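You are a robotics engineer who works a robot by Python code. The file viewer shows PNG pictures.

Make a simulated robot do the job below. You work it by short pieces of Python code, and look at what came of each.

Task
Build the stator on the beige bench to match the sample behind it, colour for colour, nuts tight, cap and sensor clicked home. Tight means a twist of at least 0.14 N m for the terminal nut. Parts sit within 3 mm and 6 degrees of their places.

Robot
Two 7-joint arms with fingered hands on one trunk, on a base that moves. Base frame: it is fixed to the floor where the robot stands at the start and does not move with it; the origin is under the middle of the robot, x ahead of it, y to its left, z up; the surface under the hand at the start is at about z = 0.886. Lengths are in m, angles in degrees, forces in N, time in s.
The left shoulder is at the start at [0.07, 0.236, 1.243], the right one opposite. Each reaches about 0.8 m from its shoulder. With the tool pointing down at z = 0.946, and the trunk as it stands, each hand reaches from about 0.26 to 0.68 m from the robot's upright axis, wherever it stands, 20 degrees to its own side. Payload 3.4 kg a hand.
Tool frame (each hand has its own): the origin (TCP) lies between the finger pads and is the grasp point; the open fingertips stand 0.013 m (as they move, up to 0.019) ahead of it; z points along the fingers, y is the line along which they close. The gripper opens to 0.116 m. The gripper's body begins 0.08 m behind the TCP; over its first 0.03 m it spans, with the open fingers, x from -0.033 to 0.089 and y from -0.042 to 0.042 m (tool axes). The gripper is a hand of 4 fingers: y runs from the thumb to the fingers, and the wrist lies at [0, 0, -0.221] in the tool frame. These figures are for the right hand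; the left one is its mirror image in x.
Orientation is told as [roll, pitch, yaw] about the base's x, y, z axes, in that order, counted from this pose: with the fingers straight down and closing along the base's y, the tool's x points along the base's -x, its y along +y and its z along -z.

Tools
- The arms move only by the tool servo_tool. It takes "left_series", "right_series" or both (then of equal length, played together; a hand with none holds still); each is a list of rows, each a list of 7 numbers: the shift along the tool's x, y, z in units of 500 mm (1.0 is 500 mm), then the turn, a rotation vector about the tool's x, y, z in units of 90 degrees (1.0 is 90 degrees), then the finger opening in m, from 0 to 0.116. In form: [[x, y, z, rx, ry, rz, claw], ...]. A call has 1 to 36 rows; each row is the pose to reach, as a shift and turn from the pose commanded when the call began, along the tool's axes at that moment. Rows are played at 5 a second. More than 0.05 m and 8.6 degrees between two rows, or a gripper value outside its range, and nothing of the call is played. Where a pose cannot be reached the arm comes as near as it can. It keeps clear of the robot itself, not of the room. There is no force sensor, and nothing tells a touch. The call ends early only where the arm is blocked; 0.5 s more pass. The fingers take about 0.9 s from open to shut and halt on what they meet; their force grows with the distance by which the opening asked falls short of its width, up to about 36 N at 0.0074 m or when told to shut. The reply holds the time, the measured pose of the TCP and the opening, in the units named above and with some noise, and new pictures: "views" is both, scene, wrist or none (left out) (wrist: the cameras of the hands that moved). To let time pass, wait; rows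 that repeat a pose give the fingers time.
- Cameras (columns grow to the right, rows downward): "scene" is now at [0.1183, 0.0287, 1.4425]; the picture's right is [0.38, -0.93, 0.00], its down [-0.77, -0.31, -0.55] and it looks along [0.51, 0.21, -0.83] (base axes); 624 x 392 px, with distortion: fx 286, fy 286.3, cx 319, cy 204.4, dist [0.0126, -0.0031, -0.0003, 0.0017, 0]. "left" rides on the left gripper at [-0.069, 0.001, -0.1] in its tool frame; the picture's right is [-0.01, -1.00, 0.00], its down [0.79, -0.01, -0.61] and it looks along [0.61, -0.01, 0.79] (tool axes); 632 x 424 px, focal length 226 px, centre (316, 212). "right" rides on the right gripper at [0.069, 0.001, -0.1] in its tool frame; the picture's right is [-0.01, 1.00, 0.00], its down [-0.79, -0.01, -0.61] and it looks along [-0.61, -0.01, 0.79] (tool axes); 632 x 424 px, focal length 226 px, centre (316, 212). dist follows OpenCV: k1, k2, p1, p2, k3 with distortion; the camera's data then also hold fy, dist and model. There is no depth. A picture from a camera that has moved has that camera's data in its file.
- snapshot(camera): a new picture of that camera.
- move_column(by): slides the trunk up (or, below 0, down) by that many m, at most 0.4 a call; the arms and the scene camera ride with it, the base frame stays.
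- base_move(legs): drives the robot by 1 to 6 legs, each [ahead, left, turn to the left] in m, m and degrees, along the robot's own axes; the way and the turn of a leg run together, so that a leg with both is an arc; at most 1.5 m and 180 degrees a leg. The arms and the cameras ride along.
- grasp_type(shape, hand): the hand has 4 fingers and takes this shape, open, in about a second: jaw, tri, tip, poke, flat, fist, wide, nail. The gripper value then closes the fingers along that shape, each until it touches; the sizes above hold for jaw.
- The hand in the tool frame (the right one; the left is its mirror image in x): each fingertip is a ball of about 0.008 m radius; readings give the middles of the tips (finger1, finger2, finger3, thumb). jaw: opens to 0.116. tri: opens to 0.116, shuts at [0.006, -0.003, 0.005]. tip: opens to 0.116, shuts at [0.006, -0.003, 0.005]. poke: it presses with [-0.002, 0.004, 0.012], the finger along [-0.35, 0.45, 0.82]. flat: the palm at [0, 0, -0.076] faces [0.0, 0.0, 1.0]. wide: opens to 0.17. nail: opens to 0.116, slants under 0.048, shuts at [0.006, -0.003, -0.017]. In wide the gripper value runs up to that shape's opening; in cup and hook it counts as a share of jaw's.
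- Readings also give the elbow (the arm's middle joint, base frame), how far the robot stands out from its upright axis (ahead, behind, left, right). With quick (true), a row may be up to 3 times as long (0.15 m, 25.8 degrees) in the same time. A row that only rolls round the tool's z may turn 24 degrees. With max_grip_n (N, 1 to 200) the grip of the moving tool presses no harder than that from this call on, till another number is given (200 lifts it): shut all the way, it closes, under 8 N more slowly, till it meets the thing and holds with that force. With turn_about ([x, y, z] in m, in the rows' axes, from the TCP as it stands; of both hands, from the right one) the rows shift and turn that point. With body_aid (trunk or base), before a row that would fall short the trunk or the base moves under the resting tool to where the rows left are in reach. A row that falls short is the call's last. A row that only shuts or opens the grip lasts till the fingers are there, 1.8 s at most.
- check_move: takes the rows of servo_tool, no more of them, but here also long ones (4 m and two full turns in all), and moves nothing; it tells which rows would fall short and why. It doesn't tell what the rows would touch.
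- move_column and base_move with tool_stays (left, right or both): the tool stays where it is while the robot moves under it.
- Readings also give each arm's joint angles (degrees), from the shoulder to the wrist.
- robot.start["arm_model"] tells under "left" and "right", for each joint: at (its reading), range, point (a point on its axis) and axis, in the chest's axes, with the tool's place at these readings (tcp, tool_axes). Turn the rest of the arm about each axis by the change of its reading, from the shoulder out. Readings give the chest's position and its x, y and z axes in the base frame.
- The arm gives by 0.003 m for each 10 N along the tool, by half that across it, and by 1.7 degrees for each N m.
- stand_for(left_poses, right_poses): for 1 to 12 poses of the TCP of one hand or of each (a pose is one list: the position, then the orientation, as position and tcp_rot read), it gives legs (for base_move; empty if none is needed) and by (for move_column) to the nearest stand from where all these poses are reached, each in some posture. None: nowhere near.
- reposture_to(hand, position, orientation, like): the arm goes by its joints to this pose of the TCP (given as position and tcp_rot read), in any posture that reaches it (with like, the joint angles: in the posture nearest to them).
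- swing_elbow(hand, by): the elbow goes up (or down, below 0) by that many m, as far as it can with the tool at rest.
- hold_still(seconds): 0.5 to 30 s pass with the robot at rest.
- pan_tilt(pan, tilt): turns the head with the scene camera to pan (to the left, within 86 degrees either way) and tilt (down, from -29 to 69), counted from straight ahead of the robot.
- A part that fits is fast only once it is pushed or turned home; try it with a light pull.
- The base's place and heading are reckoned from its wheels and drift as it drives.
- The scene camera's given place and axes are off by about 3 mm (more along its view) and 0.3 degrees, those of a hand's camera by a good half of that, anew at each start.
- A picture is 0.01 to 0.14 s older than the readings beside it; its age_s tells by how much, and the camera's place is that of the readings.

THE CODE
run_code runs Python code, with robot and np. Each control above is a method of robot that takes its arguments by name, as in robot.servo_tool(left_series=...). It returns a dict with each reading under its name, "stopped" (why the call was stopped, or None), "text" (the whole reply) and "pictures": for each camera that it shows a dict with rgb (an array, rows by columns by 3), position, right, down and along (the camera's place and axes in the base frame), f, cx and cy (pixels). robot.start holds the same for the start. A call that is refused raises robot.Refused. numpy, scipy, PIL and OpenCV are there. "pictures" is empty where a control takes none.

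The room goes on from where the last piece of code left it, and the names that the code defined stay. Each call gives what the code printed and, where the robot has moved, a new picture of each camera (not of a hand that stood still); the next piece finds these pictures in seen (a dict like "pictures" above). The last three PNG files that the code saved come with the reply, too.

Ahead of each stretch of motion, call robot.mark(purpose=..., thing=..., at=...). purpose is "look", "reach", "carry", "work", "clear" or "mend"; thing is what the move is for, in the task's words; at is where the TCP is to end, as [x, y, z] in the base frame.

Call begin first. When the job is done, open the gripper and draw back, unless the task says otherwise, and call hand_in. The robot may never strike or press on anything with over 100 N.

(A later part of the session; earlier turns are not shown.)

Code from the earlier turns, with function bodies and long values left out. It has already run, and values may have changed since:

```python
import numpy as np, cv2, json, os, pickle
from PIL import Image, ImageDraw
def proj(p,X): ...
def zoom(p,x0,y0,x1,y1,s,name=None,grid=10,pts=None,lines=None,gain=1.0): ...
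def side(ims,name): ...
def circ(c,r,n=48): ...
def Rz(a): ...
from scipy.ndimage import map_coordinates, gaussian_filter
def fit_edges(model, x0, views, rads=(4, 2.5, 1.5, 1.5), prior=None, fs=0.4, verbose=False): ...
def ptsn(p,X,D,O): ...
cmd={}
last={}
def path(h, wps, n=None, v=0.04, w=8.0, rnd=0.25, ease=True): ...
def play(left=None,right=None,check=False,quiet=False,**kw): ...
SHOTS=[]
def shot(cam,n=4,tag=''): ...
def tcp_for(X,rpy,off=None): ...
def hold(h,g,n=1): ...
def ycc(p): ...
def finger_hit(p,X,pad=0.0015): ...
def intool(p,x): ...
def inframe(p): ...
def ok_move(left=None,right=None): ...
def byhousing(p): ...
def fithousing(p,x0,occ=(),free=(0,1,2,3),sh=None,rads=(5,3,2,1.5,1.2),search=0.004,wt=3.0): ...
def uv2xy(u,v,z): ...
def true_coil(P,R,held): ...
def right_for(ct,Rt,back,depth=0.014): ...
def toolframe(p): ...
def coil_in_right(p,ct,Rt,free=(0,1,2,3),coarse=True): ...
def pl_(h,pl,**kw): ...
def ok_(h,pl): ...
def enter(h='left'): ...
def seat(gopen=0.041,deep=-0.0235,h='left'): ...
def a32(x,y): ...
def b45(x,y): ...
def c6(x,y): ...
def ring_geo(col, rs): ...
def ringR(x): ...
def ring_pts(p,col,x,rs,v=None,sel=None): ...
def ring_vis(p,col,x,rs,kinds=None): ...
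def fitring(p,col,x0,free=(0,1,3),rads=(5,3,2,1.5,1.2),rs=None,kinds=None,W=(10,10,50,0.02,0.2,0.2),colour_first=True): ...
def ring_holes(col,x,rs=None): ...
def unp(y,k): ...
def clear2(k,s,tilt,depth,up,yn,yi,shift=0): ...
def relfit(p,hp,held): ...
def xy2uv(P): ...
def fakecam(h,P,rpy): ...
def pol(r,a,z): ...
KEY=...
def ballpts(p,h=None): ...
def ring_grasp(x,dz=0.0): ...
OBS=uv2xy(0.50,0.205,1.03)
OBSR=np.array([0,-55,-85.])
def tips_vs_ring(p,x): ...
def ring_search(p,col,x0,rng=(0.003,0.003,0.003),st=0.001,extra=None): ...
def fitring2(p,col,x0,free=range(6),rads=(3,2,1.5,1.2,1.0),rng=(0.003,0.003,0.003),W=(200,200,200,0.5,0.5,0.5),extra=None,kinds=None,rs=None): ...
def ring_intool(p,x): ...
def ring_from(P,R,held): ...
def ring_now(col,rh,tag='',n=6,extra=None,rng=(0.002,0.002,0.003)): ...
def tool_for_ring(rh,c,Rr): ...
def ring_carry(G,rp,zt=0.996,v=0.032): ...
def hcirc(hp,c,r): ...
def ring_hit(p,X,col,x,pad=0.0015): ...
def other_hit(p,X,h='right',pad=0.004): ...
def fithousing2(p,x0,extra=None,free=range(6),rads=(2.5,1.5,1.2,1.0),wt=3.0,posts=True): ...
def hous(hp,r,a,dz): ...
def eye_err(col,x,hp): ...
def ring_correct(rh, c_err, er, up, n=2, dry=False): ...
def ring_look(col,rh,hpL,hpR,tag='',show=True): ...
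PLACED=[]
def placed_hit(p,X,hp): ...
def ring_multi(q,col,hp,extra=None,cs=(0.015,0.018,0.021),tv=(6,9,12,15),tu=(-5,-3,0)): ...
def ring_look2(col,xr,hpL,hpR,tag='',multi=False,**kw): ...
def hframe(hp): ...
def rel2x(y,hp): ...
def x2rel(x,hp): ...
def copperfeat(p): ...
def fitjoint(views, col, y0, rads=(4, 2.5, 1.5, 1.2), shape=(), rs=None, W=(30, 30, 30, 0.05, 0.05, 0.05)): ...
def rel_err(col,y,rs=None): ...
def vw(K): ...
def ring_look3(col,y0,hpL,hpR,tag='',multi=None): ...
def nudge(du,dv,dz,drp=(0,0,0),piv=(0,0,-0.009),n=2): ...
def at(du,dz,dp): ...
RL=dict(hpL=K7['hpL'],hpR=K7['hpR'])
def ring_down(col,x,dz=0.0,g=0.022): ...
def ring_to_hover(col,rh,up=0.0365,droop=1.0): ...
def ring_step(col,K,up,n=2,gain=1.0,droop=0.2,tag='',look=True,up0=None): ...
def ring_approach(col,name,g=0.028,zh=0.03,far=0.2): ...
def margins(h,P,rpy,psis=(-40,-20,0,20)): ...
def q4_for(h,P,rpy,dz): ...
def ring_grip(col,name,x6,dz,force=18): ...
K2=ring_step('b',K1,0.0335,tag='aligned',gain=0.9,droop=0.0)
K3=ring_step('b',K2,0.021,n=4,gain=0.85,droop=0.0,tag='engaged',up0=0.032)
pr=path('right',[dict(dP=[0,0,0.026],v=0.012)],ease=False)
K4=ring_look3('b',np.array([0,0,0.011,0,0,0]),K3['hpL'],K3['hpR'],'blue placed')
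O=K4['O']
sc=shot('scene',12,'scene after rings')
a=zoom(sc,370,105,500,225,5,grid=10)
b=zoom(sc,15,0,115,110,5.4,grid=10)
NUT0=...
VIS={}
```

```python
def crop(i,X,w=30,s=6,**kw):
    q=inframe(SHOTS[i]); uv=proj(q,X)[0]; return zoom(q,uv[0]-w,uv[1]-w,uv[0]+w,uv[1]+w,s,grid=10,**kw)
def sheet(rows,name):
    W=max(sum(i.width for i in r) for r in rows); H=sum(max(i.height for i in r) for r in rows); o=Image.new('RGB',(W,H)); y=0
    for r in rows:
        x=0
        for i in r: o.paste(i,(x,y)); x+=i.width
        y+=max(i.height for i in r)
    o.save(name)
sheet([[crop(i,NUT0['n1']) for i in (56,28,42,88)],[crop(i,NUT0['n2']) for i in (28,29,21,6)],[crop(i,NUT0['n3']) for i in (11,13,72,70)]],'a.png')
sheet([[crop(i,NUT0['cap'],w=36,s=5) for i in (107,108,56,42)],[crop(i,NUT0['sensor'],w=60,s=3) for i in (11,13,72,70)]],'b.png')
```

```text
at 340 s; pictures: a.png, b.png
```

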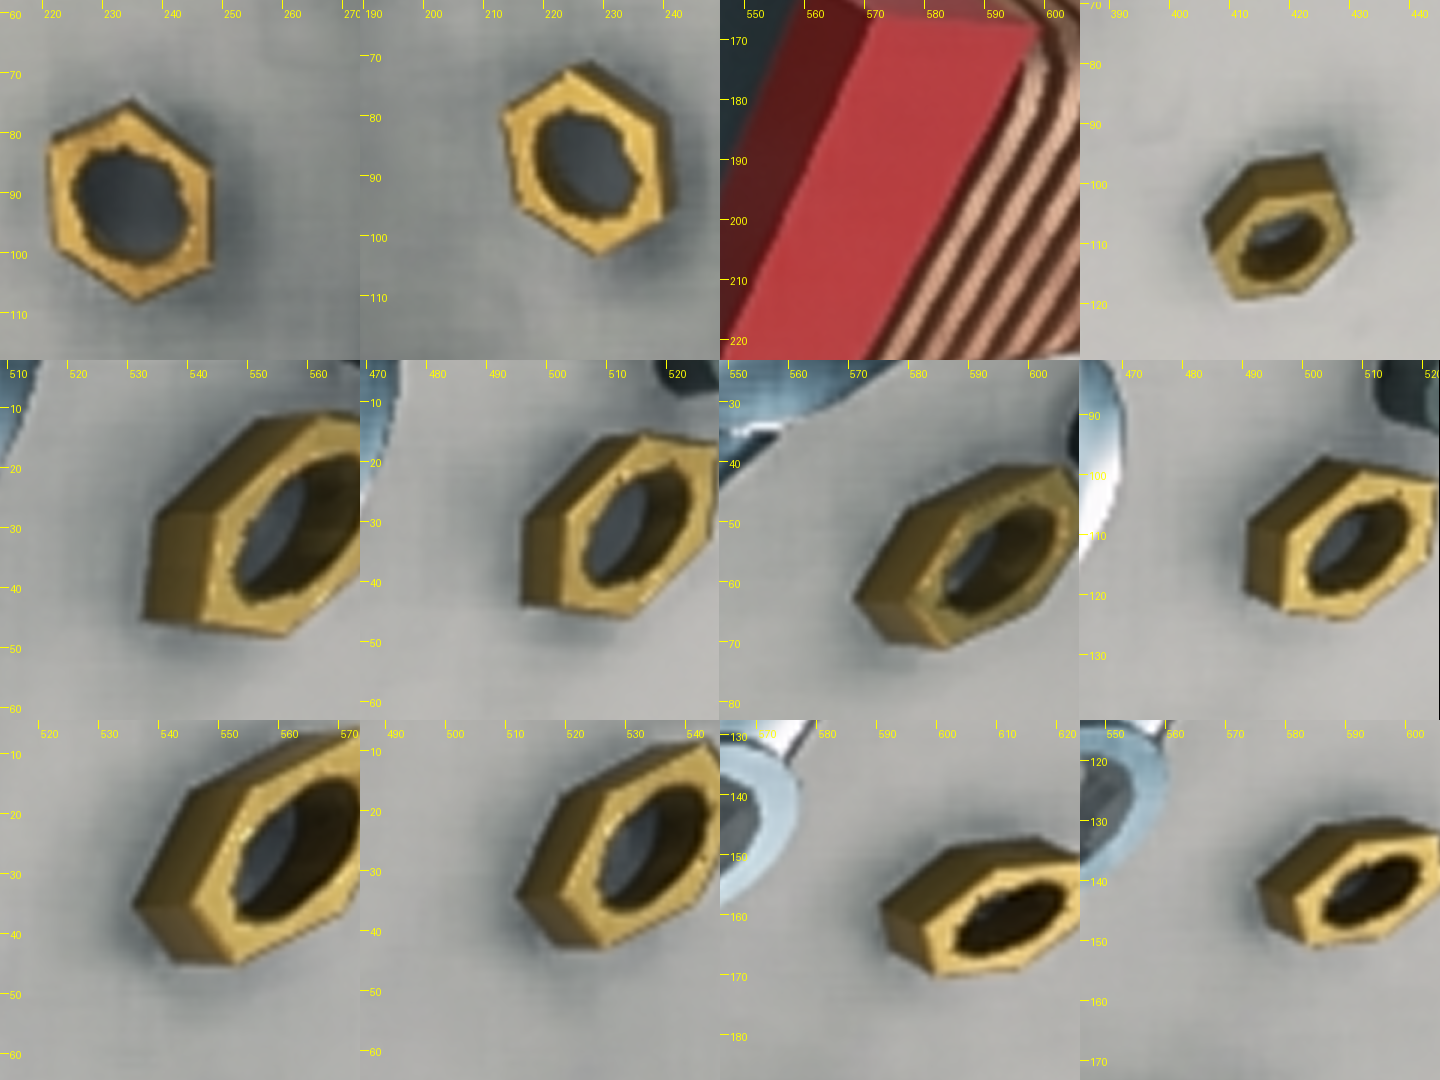

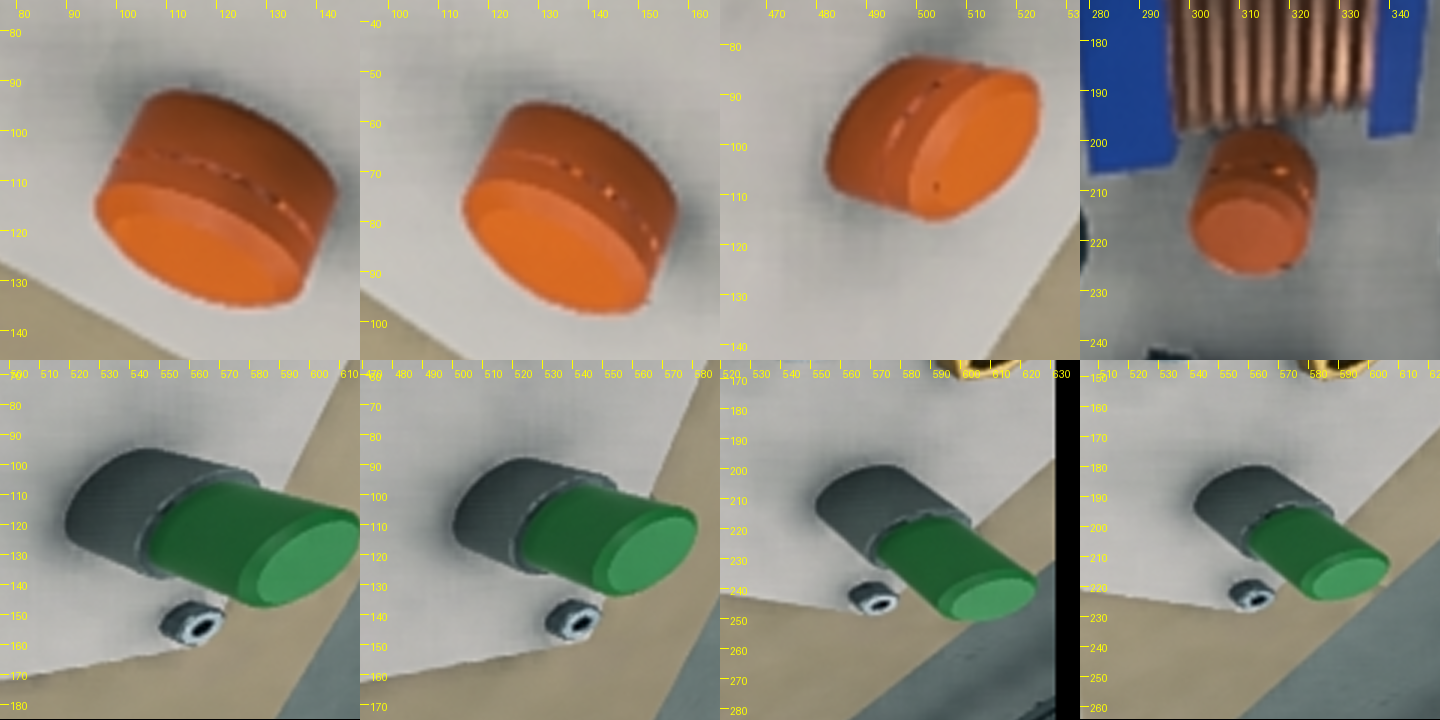

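```python
src='''
NS=dict(af=0.013,h=0.0065,r=0.0044)
def nut_geo(ns):
    a=ns['af']/2; b=a*np.tan(np.radians(30)); X=[];D=[];O=[];K=[];Fi=[]
    for k in range(6):
        R=Rz(60*k)
        for t in np.linspace(-0.7,0.7,6):
            X+=[R@[a,b*t,0],R@[a,b*t,-ns['h']]]; D+=[R@[0,1,0]]*2; O+=[R@[1,0,0]]*2; K+=[0,1]; Fi+=[k,k]
        for t in np.linspace(0.25,0.75,4): X.append(R@[a,b,-ns['h']*t]); D.append([0,0,1.]); O.append(R@[0.2,1,0]); K.append(2); Fi.append(k)
    for an in np.radians(np.arange(0,360,15)):
        e=np.array([np.cos(an),np.sin(an),0]); X.append(ns['r']*e); D.append([-e[1],e[0],0]); O.append(-e); K.append(3); Fi.append(0)
    return np.array(X),np.array(D,float),np.array(O,float),np.array(K),np.array(Fi)
def nut_vis(p,x,ns,pad=0.0008,extra=None):
    X,D,O,K,Fi=nut_geo(ns); R=ringR(x); cam=R.T@(np.asarray(p['position'])-x[:3]); f=np.array([(Rz(60*k)[:,0]@cam)>ns['af']/2+0.002 for k in range(6)])
    v=(K==0)|(K==3)|((K==1)&f[Fi])|((K==2)&(f[Fi]|f[(Fi+1)%6])); Xw=X@R.T+x[:3]; uv=proj(p,Xw)
    v&=(uv[:,0]>3)&(uv[:,0]<628)&(uv[:,1]>3)&(uv[:,1]<420)
    if pad is not None: v&=~finger_hit(p,Xw,pad)
    if extra is not None: v&=~extra(Xw)
    return v
def nut_pts(p,x,ns,v):
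    X,D,O,K,Fi=nut_geo(ns); R=ringR(x); return ptsn(p,X[v]@R.T+x[:3],D[v]@R.T,O[v]@R.T)
def nut_wire(p,x,ns=None):
    ns=NS if ns is None else ns; a=ns['af']/2; b=a*np.tan(np.radians(30)); R=ringR(x); H=np.array([Rz(60*k)@[a,b,0] for k in range(7)])
    L=[H,H-[0,0,ns['h']],circ([0,0,0],ns['r'],24)]+[np.array([q,q-[0,0,ns['h']]]) for q in H[:6]]
    return [proj(p,l@R.T+x[:3]) for l in L]
def gradmag(p):
    F=ycc(p); return np.sqrt(sum(gaussian_filter(F[...,c],0.9,order=o)**2 for c in range(3) for o in ((1,0),(0,1))))
def nut_search(p,x0,rng=0.004,st=0.0007,yaws=range(-30,30,5),pad=0.0008,extra=None,dzs=(0,),ns=None):
    ns=NS if ns is None else ns; G=np.sqrt(gradmag(p)); g=np.arange(-rng,rng+1e-9,st); S=np.array([[a,b,c] for a in g for b in g for c in dzs]); best=(-1,None)
    for dy in yaws:
        x=np.array(x0,float); x[3]+=dy; v=nut_vis(p,x,ns,pad,extra); X=nut_geo(ns)[0][v]@ringR(x).T+x[:3]
        uv=proj(p,(S[:,None]+X[None]).reshape(-1,3)); s=map_coordinates(G,[uv[:,1],uv[:,0]],order=1,mode='nearest').reshape(len(S),-1).mean(1); k=s.argmax()
        if s[k]>best[0]: x[:3]+=S[k]; best=(s[k],x)
    return best[1]
def fitnut(ps,x0,free=(0,1,3),shape=(),rads=(2,1.5,1.2,1.0),W=(100,100,300,0.02,0.1,0.1),pad=0.0008,extra=None,ns=None):
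    ps=ps if isinstance(ps,list) else [ps]; ns0=dict(NS if ns is None else ns); x0=np.array(x0,float); free=list(free); y0=np.r_[x0[free],[ns0[k] for k in shape]]; W=np.r_[np.array(W)[free],[100]*len(shape)]; y=y0
    def full(y): x=x0.copy(); x[free]=y[:len(free)]; d=dict(ns0); d.update(zip(shape,y[len(free):])); return x,d
    V=[(ycc(p),0.04) for p in ps]
    for rr in (rads[:-2],rads[-2:]):
        if not len(rr): continue
        v=[nut_vis(p,*full(y),pad,extra) for p in ps]
        y,info=fit_edges(lambda y,k:nut_pts(ps[k],*full(y),v[k]),y,V,rads=rr,prior=lambda y:(y-y0)*W)
    x,d=full(y); info['ns']=d; info['pts']=[nut_pts(p,x,d,v[k])[0] for k,p in enumerate(ps)]
    return x,info
'''
open('lib26.py','w').write(src); exec(src)
rows=[]; NUT={}
for nm,ids in (('n1',(56,28,88,57)),('n2',(28,29,21,6)),('n3',(11,13,72,70))):
    row=[]; xs=[]
    for i in ids:
        q=inframe(SHOTS[i]); x=nut_search(q,np.r_[NUT0[nm][:2],0.8925,0,0,0],rng=0.012,st=0.001)
        x,info=fitnut(q,x,free=(0,1,3),shape=('af','h','r')); xs.append(x); print(nm,i,np.round(x[:4],4),round(x[3]%60,1),{k:round(v*1000,2) for k,v in info['ns'].items()},info['n'],round(info['med'],2))
        row.append(crop(i,x[:3],lines=nut_wire(q,x,info['ns'])))
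    rows.append(row); NUT[nm]=xs[0]
sheet(rows,'a.png')
```

```text
n1 56 [ 0.4176  0.4932  0.8925 11.8738] 11.9 {'af': np.float64(12.13), 'h': np.float64(9.59), 'r': np.float64(4.58)} [81] 0.12
n1 28 [ 0.4159  0.4928  0.8925 11.0639] 11.1 {'af': np.float64(12.43), 'h': np.float64(6.43), 'r': np.float64(4.54)} [80] 0.15
n1 88 [ 0.4155  0.4917  0.8925 11.1971] 11.2 {'af': np.float64(13.21), 'h': np.float64(6.12), 'r': np.float64(4.35)} [90] 0.12
n1 57 [ 0.4164  0.4926  0.8925 13.1547] 13.2 {'af': np.float64(12.08), 'h': np.float64(0.68), 'r': np.float64(4.57)} [84] 0.13
n2 28 [  0.2668   0.4255   0.8925 -21.5199] 38.5 {'af': np.float64(13.14), 'h': np.float64(6.39), 'r': np.float64(4.39)} [91] 0.17
n2 29 [  0.2667   0.4253   0.8925 -21.304 ] 38.7 {'af': np.float64(13.31), 'h': np.float64(6.32), 'r': np.float64(4.45)} [92] 0.18
n2 21 [  0.2661   0.4239   0.8925 -20.5847] 39.4 {'af': np.float64(13.16), 'h': np.float64(6.28), 'r': np.float64(4.36)} [87] 0.14
n2 6 [  0.266    0.4259   0.8925 -24.171 ] 35.8 {'af': np.float64(12.64), 'h': np.float64(6.47), 'r': np.float64(4.49)} [91] 0.21
n3 11 [ 0.2382  0.5738  0.8925 -1.065 ] 58.9 {'af': np.float64(12.95), 'h': np.float64(6.45), 'r': np.float64(4.43)} [89] 0.2
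n3 13 [ 0.2369  0.5731  0.8925 -1.0813] 58.9 {'af': np.float64(13.13), 'h': np.float64(6.51), 'r': np.float64(4.52)} [89] 0.19
n3 72 [ 0.2353  0.5747  0.8925 -0.4008] 59.6 {'af': np.float64(12.6), 'h': np.float64(6.45), 'r': np.float64(4.44)} [89] 0.16
n3 70 [ 0.2366  0.572   0.8925 -0.8682] 59.1 {'af': np.float64(12.52), 'h': np.float64(6.38), 'r': np.float64(4.39)} [90] 0.13
at 340 s; pictures: a.png
```

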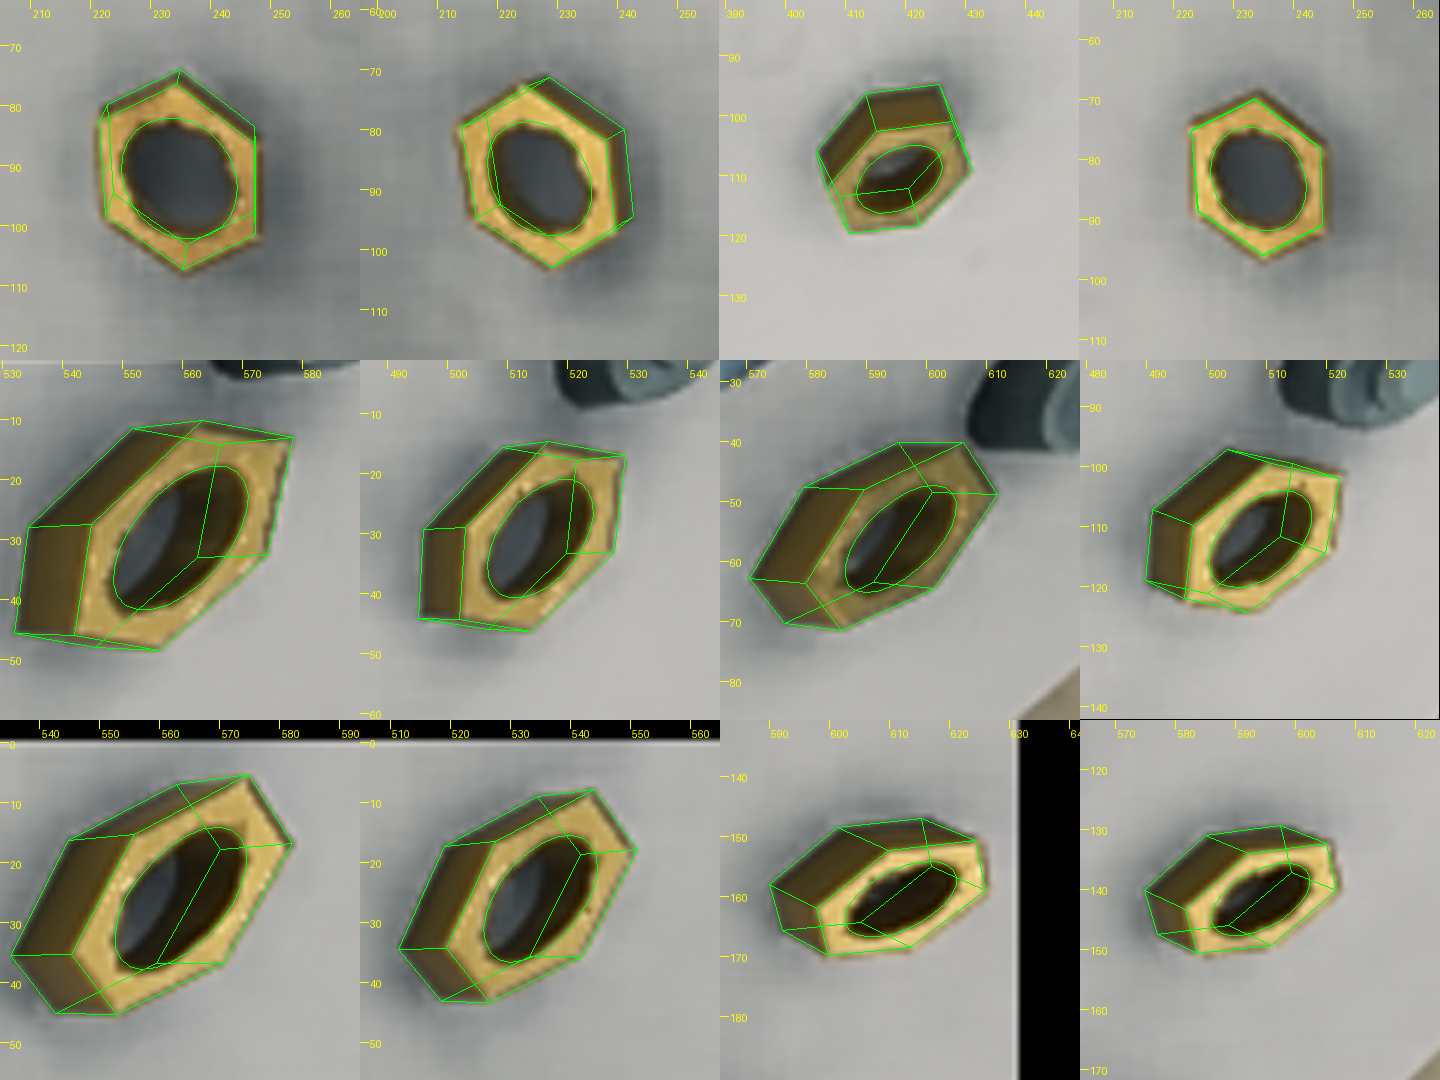

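```python
NUT={'n1':np.array([0.4163,0.4927,0.8925,11.5,0,0]),'n2':np.array([0.2666,0.4253,0.8925,38.6,0,0]),'n3':np.array([0.237,0.5735,0.8925,59.0,0,0])}
ROBS=uv2xy(0.457,-0.13,0.985); ROBSR=np.array([0,-15,103.])
q=fakecam('right',ROBS,ROBSR); print(xy2uv(q['position']),q['position'][2],{k:np.round(proj(q,X)[0]).astype(int).tolist() for k,X in KEY.items()})
rp=np.array([0,0,-18.5]); G=tcp_for(np.r_[NUT['n1'][:2],0.93],rp,np.array([-0.0188,0,0])); print(G)
print(margins('left',G,rp),margins('left',G-[0,0,0.04],rp))
for c in 'ryb':
    for yaw in (0,-160,-320):
        r_=np.array([0,0,yaw]); print(c,yaw,margins('left',tcp_for(KEY[c],r_),r_,(-20,0)))
pl=path('left',[dict(P=OBS*0.6+G*0.4+[0,0,0.035],rpy=OBSR*0.55+rp*0.45,g=0.07),dict(P=G+[0,-0.01,0.03],rpy=OBSR*0.05+rp*0.95,g=0.03),dict(P=G,rpy=rp,g=0.023,v=0.016)],w=7.5)
r0=cmd['right']['rpy'].copy()
pr=path('right',[dict(P=uv2xy(0.41,0.085,1.003),rpy=r0+(ROBSR-r0)*0.1,v=0.025),dict(P=uv2xy(0.44,-0.03,1.003),rpy=r0+(ROBSR-r0)*0.6,g=0.07,v=0.035),dict(P=ROBS,rpy=ROBSR,g=0.116,v=0.03)],n=len(pl))
print(len(pl),len(pr),play(pl,pr,check=True))
```

```text
[ 0.4559 -0.2249] 1.066217735523536 {'pin': [317, 322], 'r': [366, 271], 'y': [316, 269], 'b': [265, 278], 'C': [317, 290], 'holder': [385, 275]}
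[0.3985 0.4987 0.93  ]
[(-40, [13, 41, -30, 112, 43, -98, 95], 17), (-20, [30, 54, -53, 112, 56, -86, 105], 29), (0, [60, 60, -89, 112, 66, -73, 113], 32), (20, [91, 55, -126, 112, 77, -58, 119], 21)] [(-40, [11, 40, -33, 106, 39, -92, 93], 23), (-20, [28, 52, -56, 106, 52, -82, 104], 33), (0, [55, 57, -89, 106, 63, -69, 112], 38), (20, [83, 52, -123, 106, 73, -55, 119], 24)]
r 0 [(-20, [63, -7, -96, 92, 63, -89, 177], -5), (0, [77, -10, -107, 92, 77, -76, -178], -6)]
r -160 [(-20, [63, -8, -93, 85, 63, -89, 11], 15), (0, [77, -10, -105, 85, 78, -76, 15], 13)]
r -320 [(-20, [63, -10, -96, 88, 63, -89, -143], 13), (0, [77, -13, -106, 88, 78, -76, -139], 10)]
y 0 [(-20, [64, -10, -92, 79, 64, -88, 167], 5), (0, [77, -12, -104, 79, 80, -77, 170], 2)]
y -160 [(-20, [65, -12, -90, 70, 65, -87, 0], 11), (0, [77, -14, -103, 70, 81, -77, 3], 9)]
y -320 [(-20, [64, -13, -92, 75, 64, -88, -154], 10), (0, [77, -15, -104, 75, 80, -77, -151], 8)]
b 0 [(-20, [65, -10, -88, 70, 65, -87, 156], 13), (0, [77, -11, -102, 70, 81, -77, 160], 12)]
b -160 [(-20, [66, -13, -86, 59, 66, -86, -11], 10), (0, [77, -14, -101, 59, 83, -77, -9], 9)]
b -320 [(-20, [65, -13, -88, 66, 65, -87, -165], 7), (0, [77, -14, -102, 66, 82, -77, -162], 9)]
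14 14 every row is in reach
left fingertips at the last pose, as now bent (base frame): [[0.438, 0.555, 0.926], [0.401, 0.568, 0.926], [0.36, 0.442, 0.926], [0.395, 0.431, 0.926]]
right fingertips at the last pose, as now bent (base frame): [[0.459, -0.046, 0.976], [0.451, -0.01, 0.986], [0.49, -0.001, 0.987], [0.498, -0.037, 0.976]]
at 340 s; pictures: scene
```

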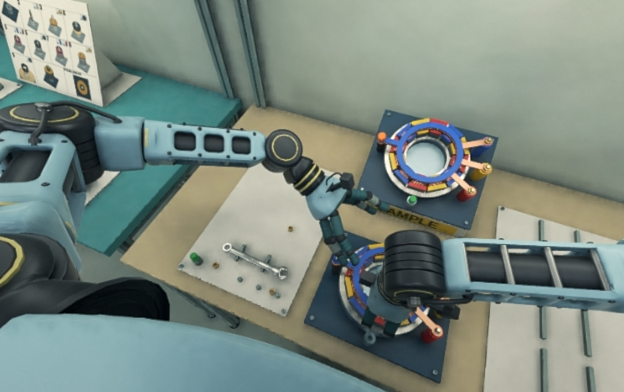

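```python
robot.mark(purpose='reach',thing='terminal nut',at=(G-[0,0,0.045]).tolist())
r=robot.grasp_type(shape='nail',hand='left'); last.update(r); print(r['left_finger_gap'],r['left_fingertips'],r['left_shape'])
ok_move(pl,pr); play(pl,pr); print(last['left_fingertips'])
A=inframe(shot('left',8,'hover n1')); RO=inframe(shot('right',8,'right observer'))
x=nut_search(A,NUT['n1'],rng=0.005); x,info=fitnut(A,x); print(np.round(x,4),info['n'],round(info['med'],2))
zoom(A,200,60,430,290,4.5,'a.png',grid=10,lines=nut_wire(A,x),pts=ballpts(A))
zoom(RO,230,230,400,330,6,'b.png',grid=10)
```

```text
0.1161 [[-0.0194, 0.0663, 0.0046], [0.0195, 0.0658, 0.0053], [0.0188, -0.0666, 0.0051], [-0.0176, -0.0665, 0.0046]] nail
left t 345.2 pos [0.3987, 0.5009, 0.9313] rot [0.0, 0.0, -18.5] gap 0.0221 | cmd [0.3985 0.4987 0.93  ] [  0.    0.  -18.5] q [83.3, 57.7, -115.9, 111.8, 73.4, -62.4, 117.1] chestz 1.3322  
right t 345.2 pos [0.4752, -0.0259, 0.9872] rot [0.1, -14.8, 102.8] gap 0.1159 | cmd [ 0.4745 -0.0239  0.985 ] [  0. -15. 103.] q [77.0, 85.8, -102.6, 123.1, -92.6, 60.2, 35.3] chestz 1.3322  
[[-0.0196, 0.019, -0.0167], [0.0198, 0.0197, -0.0169], [0.0194, -0.0196, -0.0171], [-0.0188, -0.0187, -0.0168]]
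[ 0.4166  0.4914  0.8925 11.8875  0.      0.    ] [81] 0.18
at 345 s; pictures: scene, right, left, a.png, b.png
```

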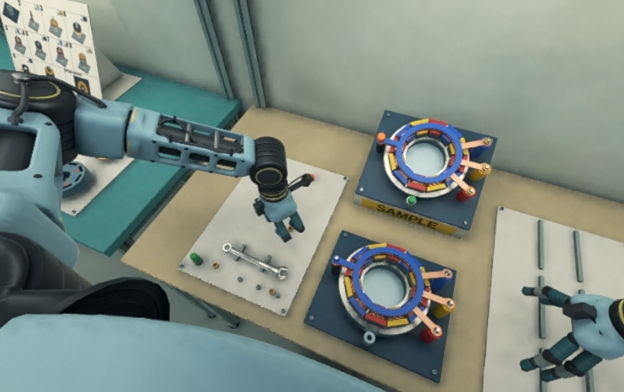

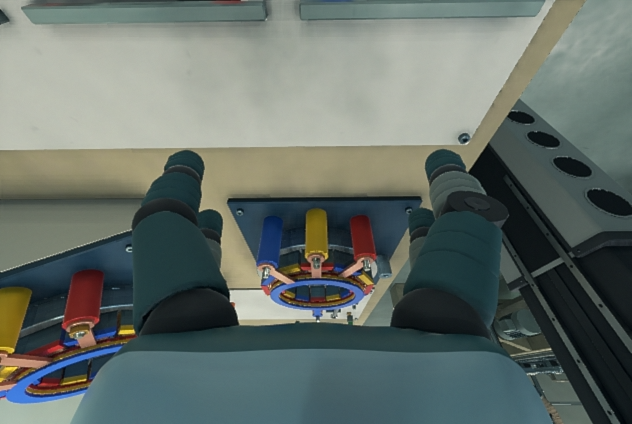

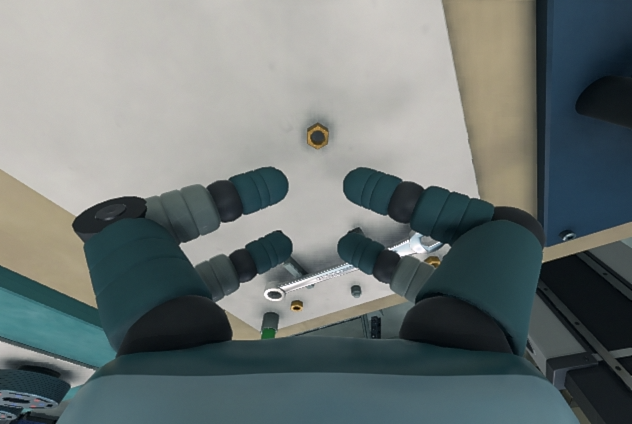

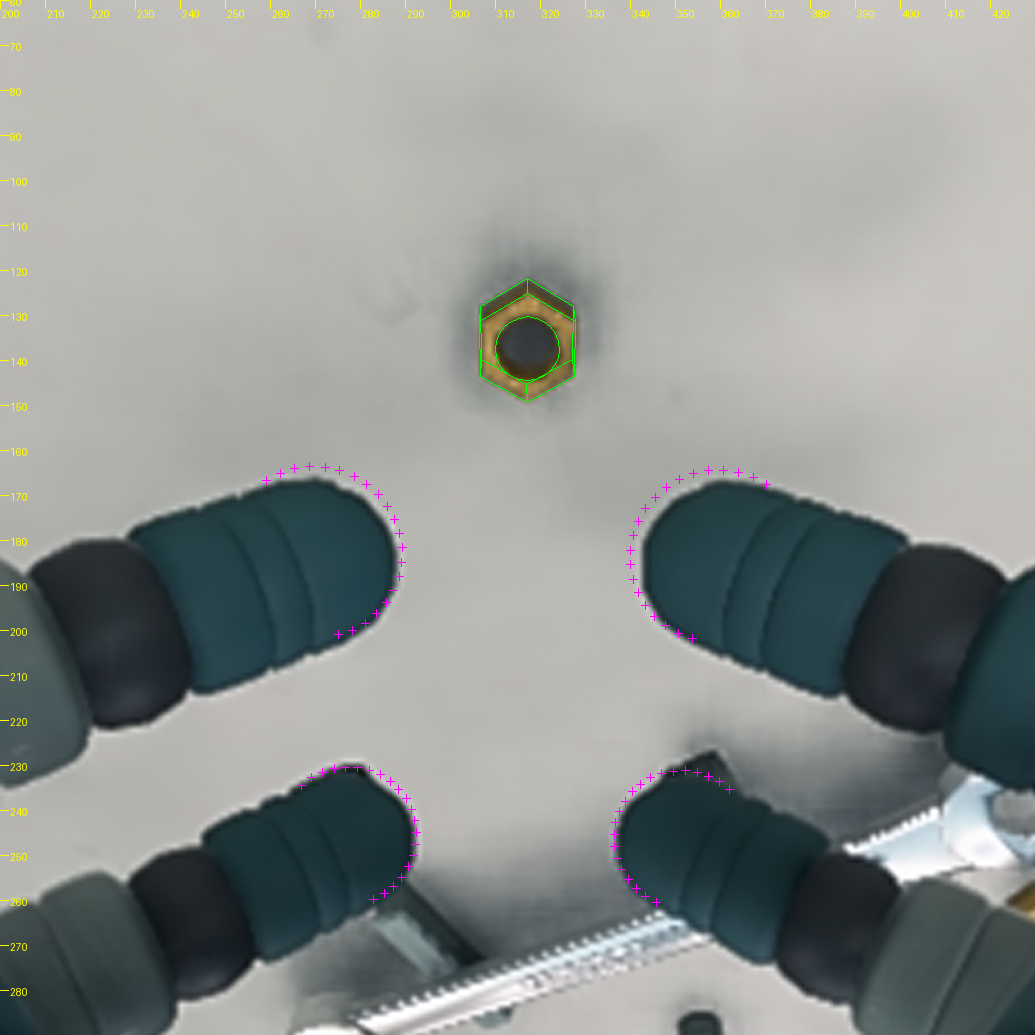

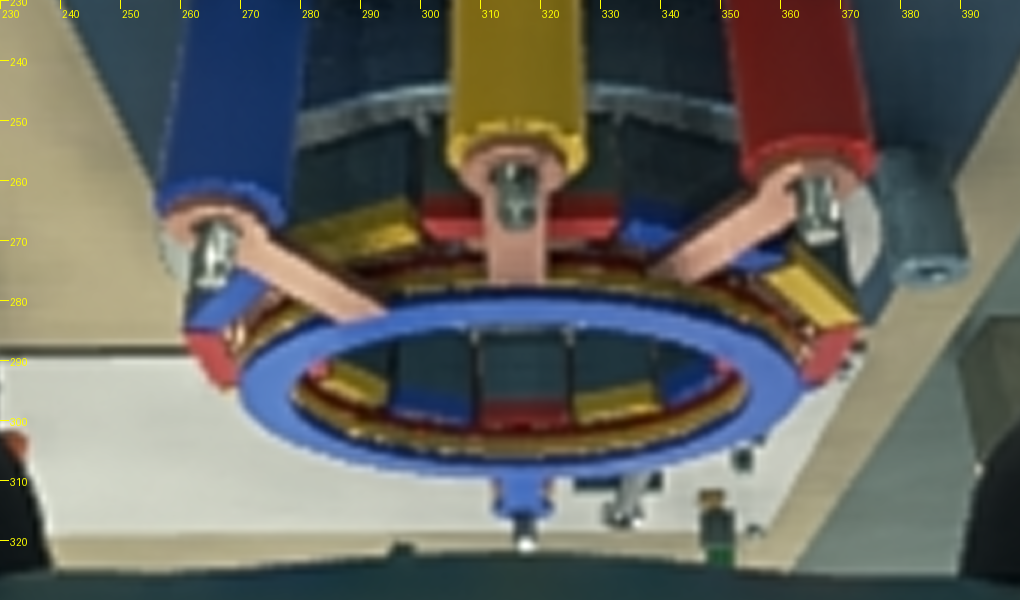

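```python
PINN=np.array([-0.0186,-0.0002,-0.017])
def nut_rpy(x,yaw_ref):
    y=x[3]-90; return np.array([0,0,yaw_ref+((y-yaw_ref+30)%60-30)])
rp=nut_rpy(x,-18.5); G=tcp_for(np.r_[x[:2],0.886+0.009+0.005],rp,PINN); print(G,rp)
pl=path('left',[dict(P=G+[0,0,0.015],rpy=rp,v=0.018),dict(P=G,v=0.01)]); ok_move(pl); play(pl)
B=inframe(shot('left',8,'low n1'))
x1=nut_search(B,x,rng=0.003,yaws=(-4,0,4)); x1,info=fitnut(B,x1); print(np.round(x1,4),info['n'],round(info['med'],2))
x2,info2=fitnut([A,B],x1,free=range(4),rads=(2.5,1.5,1.2,1.0)); print('two views',np.round(x2,4),info2['n'],round(info2['med'],2))
x3,info3=fitnut(B,x1,free=range(4),W=(10,10,10,0.02,0.1,0.1)); print('by size',np.round(x3,4),info3['n'],round(info3['med'],2))
print('in tool',np.round(intool(B,x2)[0]*1000,1),last['left_fingertips'])
zoom(B,240,120,390,280,6,'a.png',grid=10,lines=nut_wire(B,x1),gain=1.2)
```

```text
[0.3989 0.4974 0.883 ] [  0.       0.     -18.1125]
left t 346.6 pos [0.3989, 0.4988, 0.8838] rot [0.0, 0.0, -18.0] gap 0.0221 | cmd [0.3989 0.4974 0.883 ] [  0.    0.  -18.1] q [79.7, 53.0, -119.2, 105.6, 71.4, -56.5, 118.5] chestz 1.3294  
[ 0.4171  0.4916  0.8925 10.2684  0.      0.    ] [81] 0.16
two views [ 0.4164  0.4916  0.8914 12.4836  0.      0.    ] [82, 80] 0.29
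by size [ 0.4171  0.4916  0.8925 10.2479  0.      0.    ] [81] 0.16
in tool [-18.4  -0.   -8.4] [[-0.0196, 0.019, -0.0167], [0.0198, 0.0197, -0.0169], [0.0194, -0.0196, -0.0171], [-0.0188, -0.0187, -0.0168]]
at 347 s; pictures: scene, left, a.png
```

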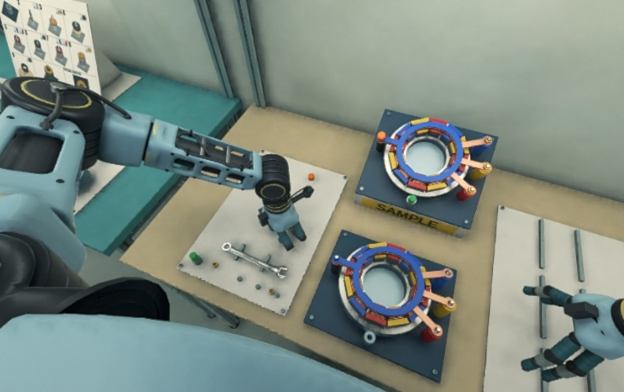

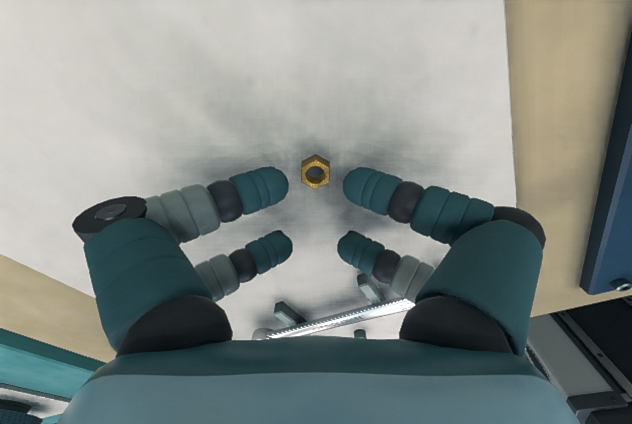

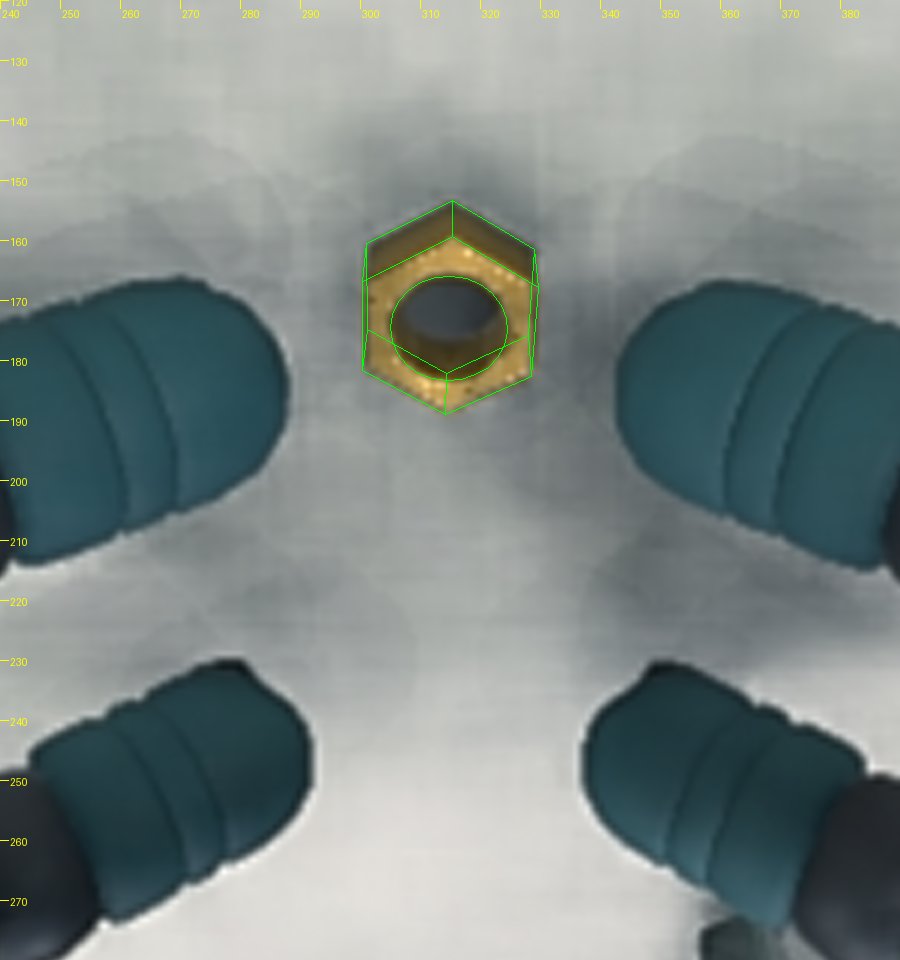

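```python
pl=path('left',[dict(dP=[0,0,-0.0068],n=3)],ease=False); ok_move(pl); play(pl); print(last['left_fingertips'])
C=inframe(shot('left',8,'down n1'))
xc=nut_search(C,x1,rng=0.002,yaws=(-3,0,3)); xc,info=fitnut(C,xc); print(np.round(xc,4),info['n'],round(info['med'],2))
xz,info=fitnut(C,xc+[0,0,0.001,0,0,0],free=range(4),W=(10,10,10,0.02,0.1,0.1)); print('by size',np.round(xz,4),np.round(intool(C,xz)[0]*1000,1))
a=zoom(C,240,120,390,280,4.5,grid=10,lines=nut_wire(C,xc),gain=1.2); b=zoom(B,240,120,390,280,4.5,grid=10,gain=1.2); side([a,b],'a.png')
```

```text
left t 347.6 pos [0.399, 0.4985, 0.8775] rot [0.0, 0.0, -18.0] gap 0.0225 | cmd [0.3989 0.4974 0.8762] [  0.    0.  -18.1] q [78.7, 52.3, -119.2, 104.6, 70.9, -55.7, 118.7] chestz 1.3294  
[[-0.0196, 0.019, -0.0167], [0.0198, 0.0197, -0.0169], [0.0194, -0.0196, -0.0171], [-0.0188, -0.0187, -0.0168]]
[ 0.4173  0.4916  0.8925 13.667   0.      0.    ] [80] 0.24
by size [ 0.4165  0.4918  0.8909 13.3549  0.      0.    ] [-18.4   0.2 -14.7]
at 348 s; pictures: scene, left, a.png
```

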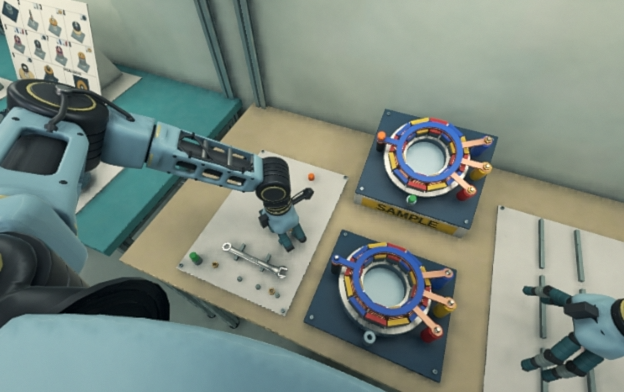

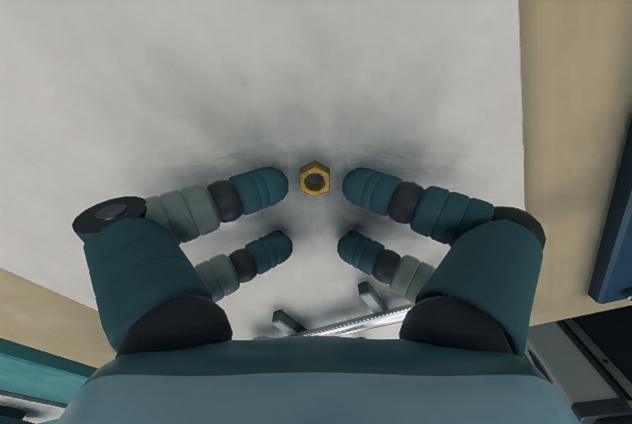

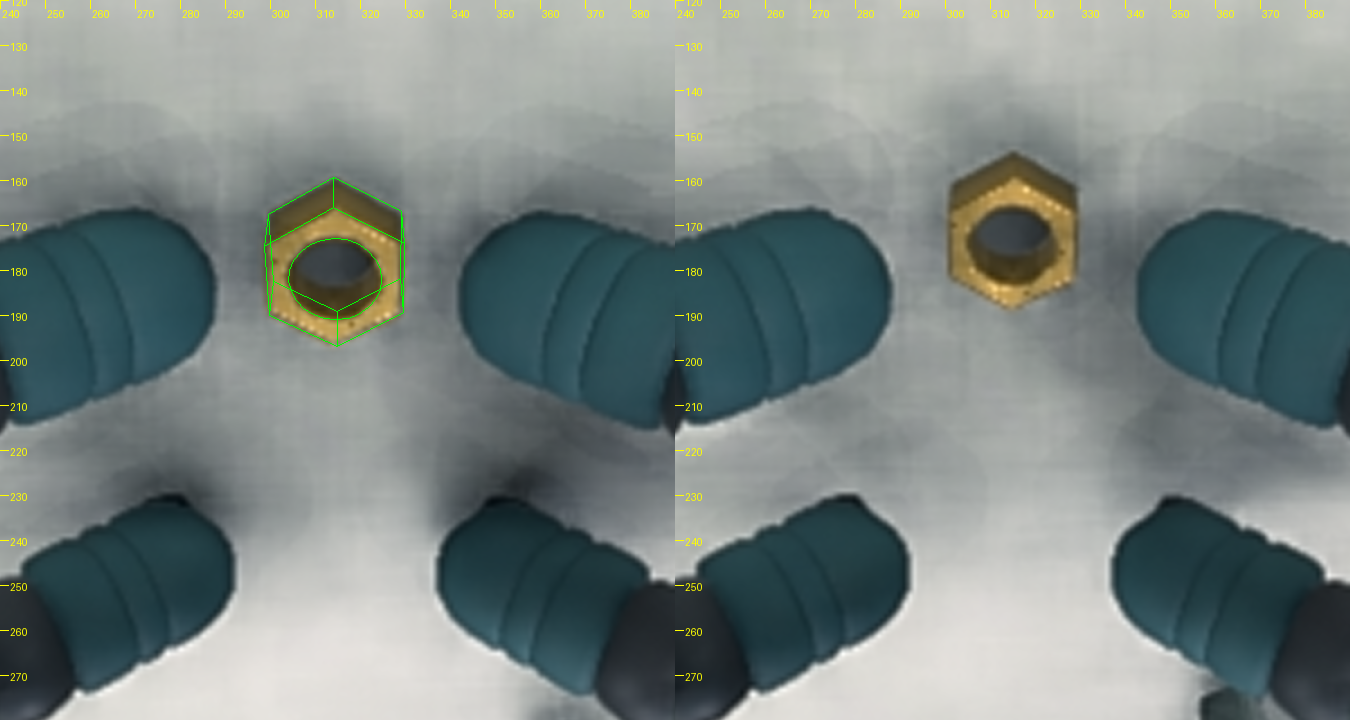

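```python
P=cmd['left']['P']+[0,0,-0.0012]; rp=cmd['left']['rpy'].copy()
play([(P,rp,0.023),(P,rp,0.0),(P,rp,0.0)],max_grip_n=5); print(last['left_fingertips'])
def nut_now(x0,tag='',free=range(6),n=6,show=True,search=True):
    p=inframe(shot('left',n,tag)); x=nut_search(p,x0,rng=0.002,st=0.0005,yaws=(-8,-4,0,4,8),pad=0.0) if search else x0
    x,info=fitnut(p,x,free=free,W=(50,50,100,0.02,0.08,0.08),pad=0.0); h=intool(p,x)
    print(tag,np.round(x,4),info['n'],round(info['med'],2),'in tool',np.round(h[0]*1000,1))
    if show: side([zoom(p,265,140,365,235,6.5,grid=10,lines=nut_wire(p,x),gain=1.4),zoom(p,265,140,365,235,6.5,grid=10,gain=1.4)],'a.png')
    return p,x,info
D,xd,info=nut_now(xz,'shut n1')
```

```text
left t 348.9 pos [0.399, 0.4984, 0.8772] rot [0.0, -0.1, -18.0] gap 0.0075 | cmd [0.3989 0.4974 0.875 ] [  0.    0.  -18.1] q [78.7, 52.4, -119.2, 104.7, 70.7, -55.6, 118.7] chestz 1.3294  
[[-0.0187, 0.0124, -0.0183], [0.0186, 0.0081, -0.0177], [0.0194, -0.0078, -0.0184], [-0.0193, -0.013, -0.0179]]
shut n1 [ 0.4162  0.4915  0.8901 10.7967  0.845  -2.008 ] [59] 0.14 in tool [-18.2  -0.3 -15.1]
at 349 s; pictures: scene, left, a.png
```

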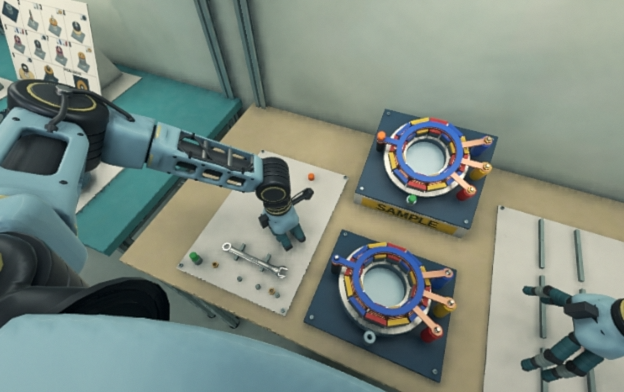

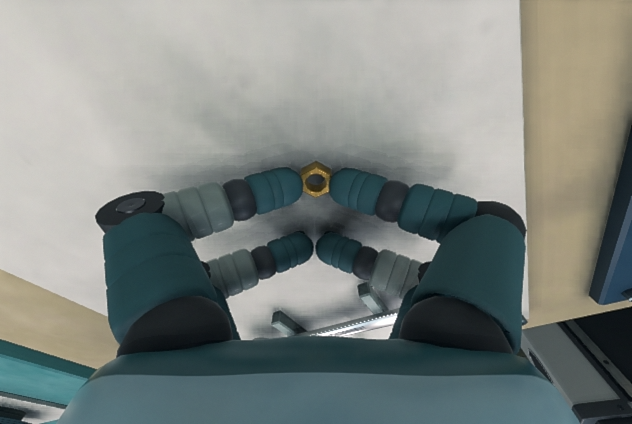

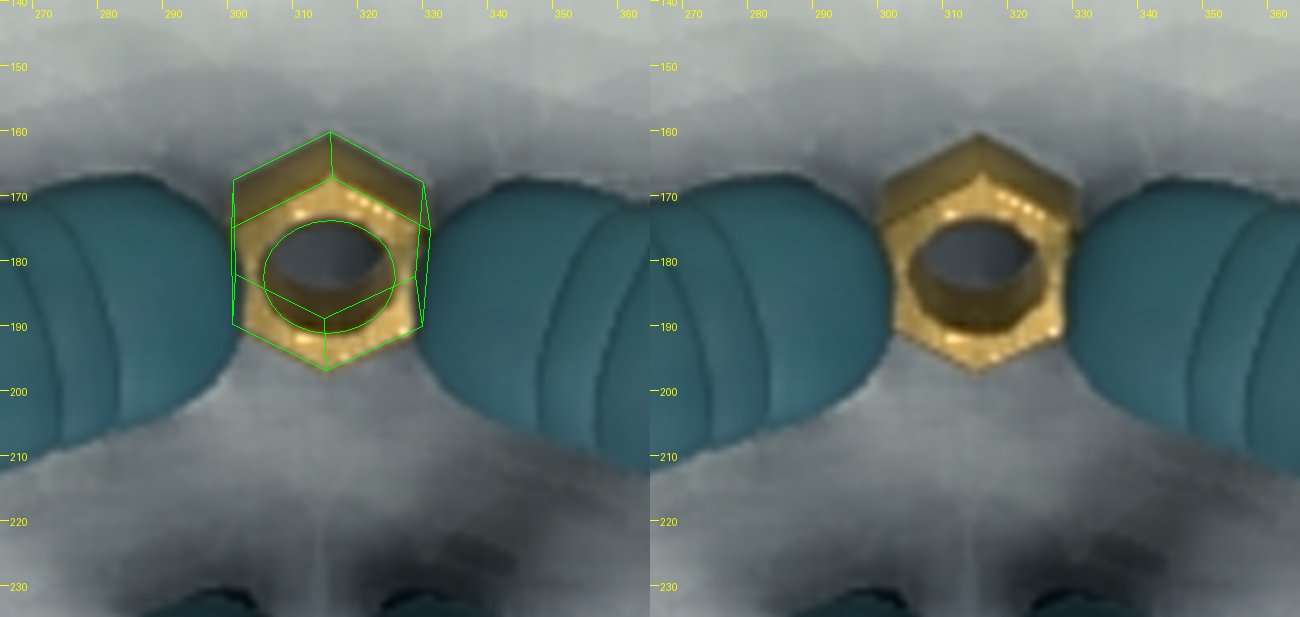

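```python
hn=intool(D,xd)
robot.mark(purpose='carry',thing='terminal nut',at=(KEY['r']+[0,0,-0.01]).tolist())
pl=path('left',[dict(dP=[0,0,0.016],n=2)],ease=False); ok_move(pl); play(pl); print(last['left_fingertips'])
p=inframe(shot('left',1,'tmp'))
E,xe,info=nut_now(ring_from(*p['tool'],hn),'lifted n1')
```

```text
left t 350.6 pos [0.398, 0.4978, 0.8915] rot [0.0, 0.0, -18.0] gap 0.0 | cmd [0.3989 0.4974 0.891 ] [  0.    0.  -18.1] q [80.1, 53.7, -118.4, 106.8, 71.5, -57.6, 118.5] chestz 1.3294  
[[-0.0196, 0.0062, -0.0185], [0.0194, 0.0063, -0.0162], [0.02, -0.0057, -0.0162], [-0.0194, -0.0061, -0.0172]]
lifted n1 [ 0.4151  0.4889  0.9009 11.7247  0.3709  2.5359] [14] 0.13 in tool [-18.   -3.   -9.9]
at 351 s; pictures: scene, left, a.png
```

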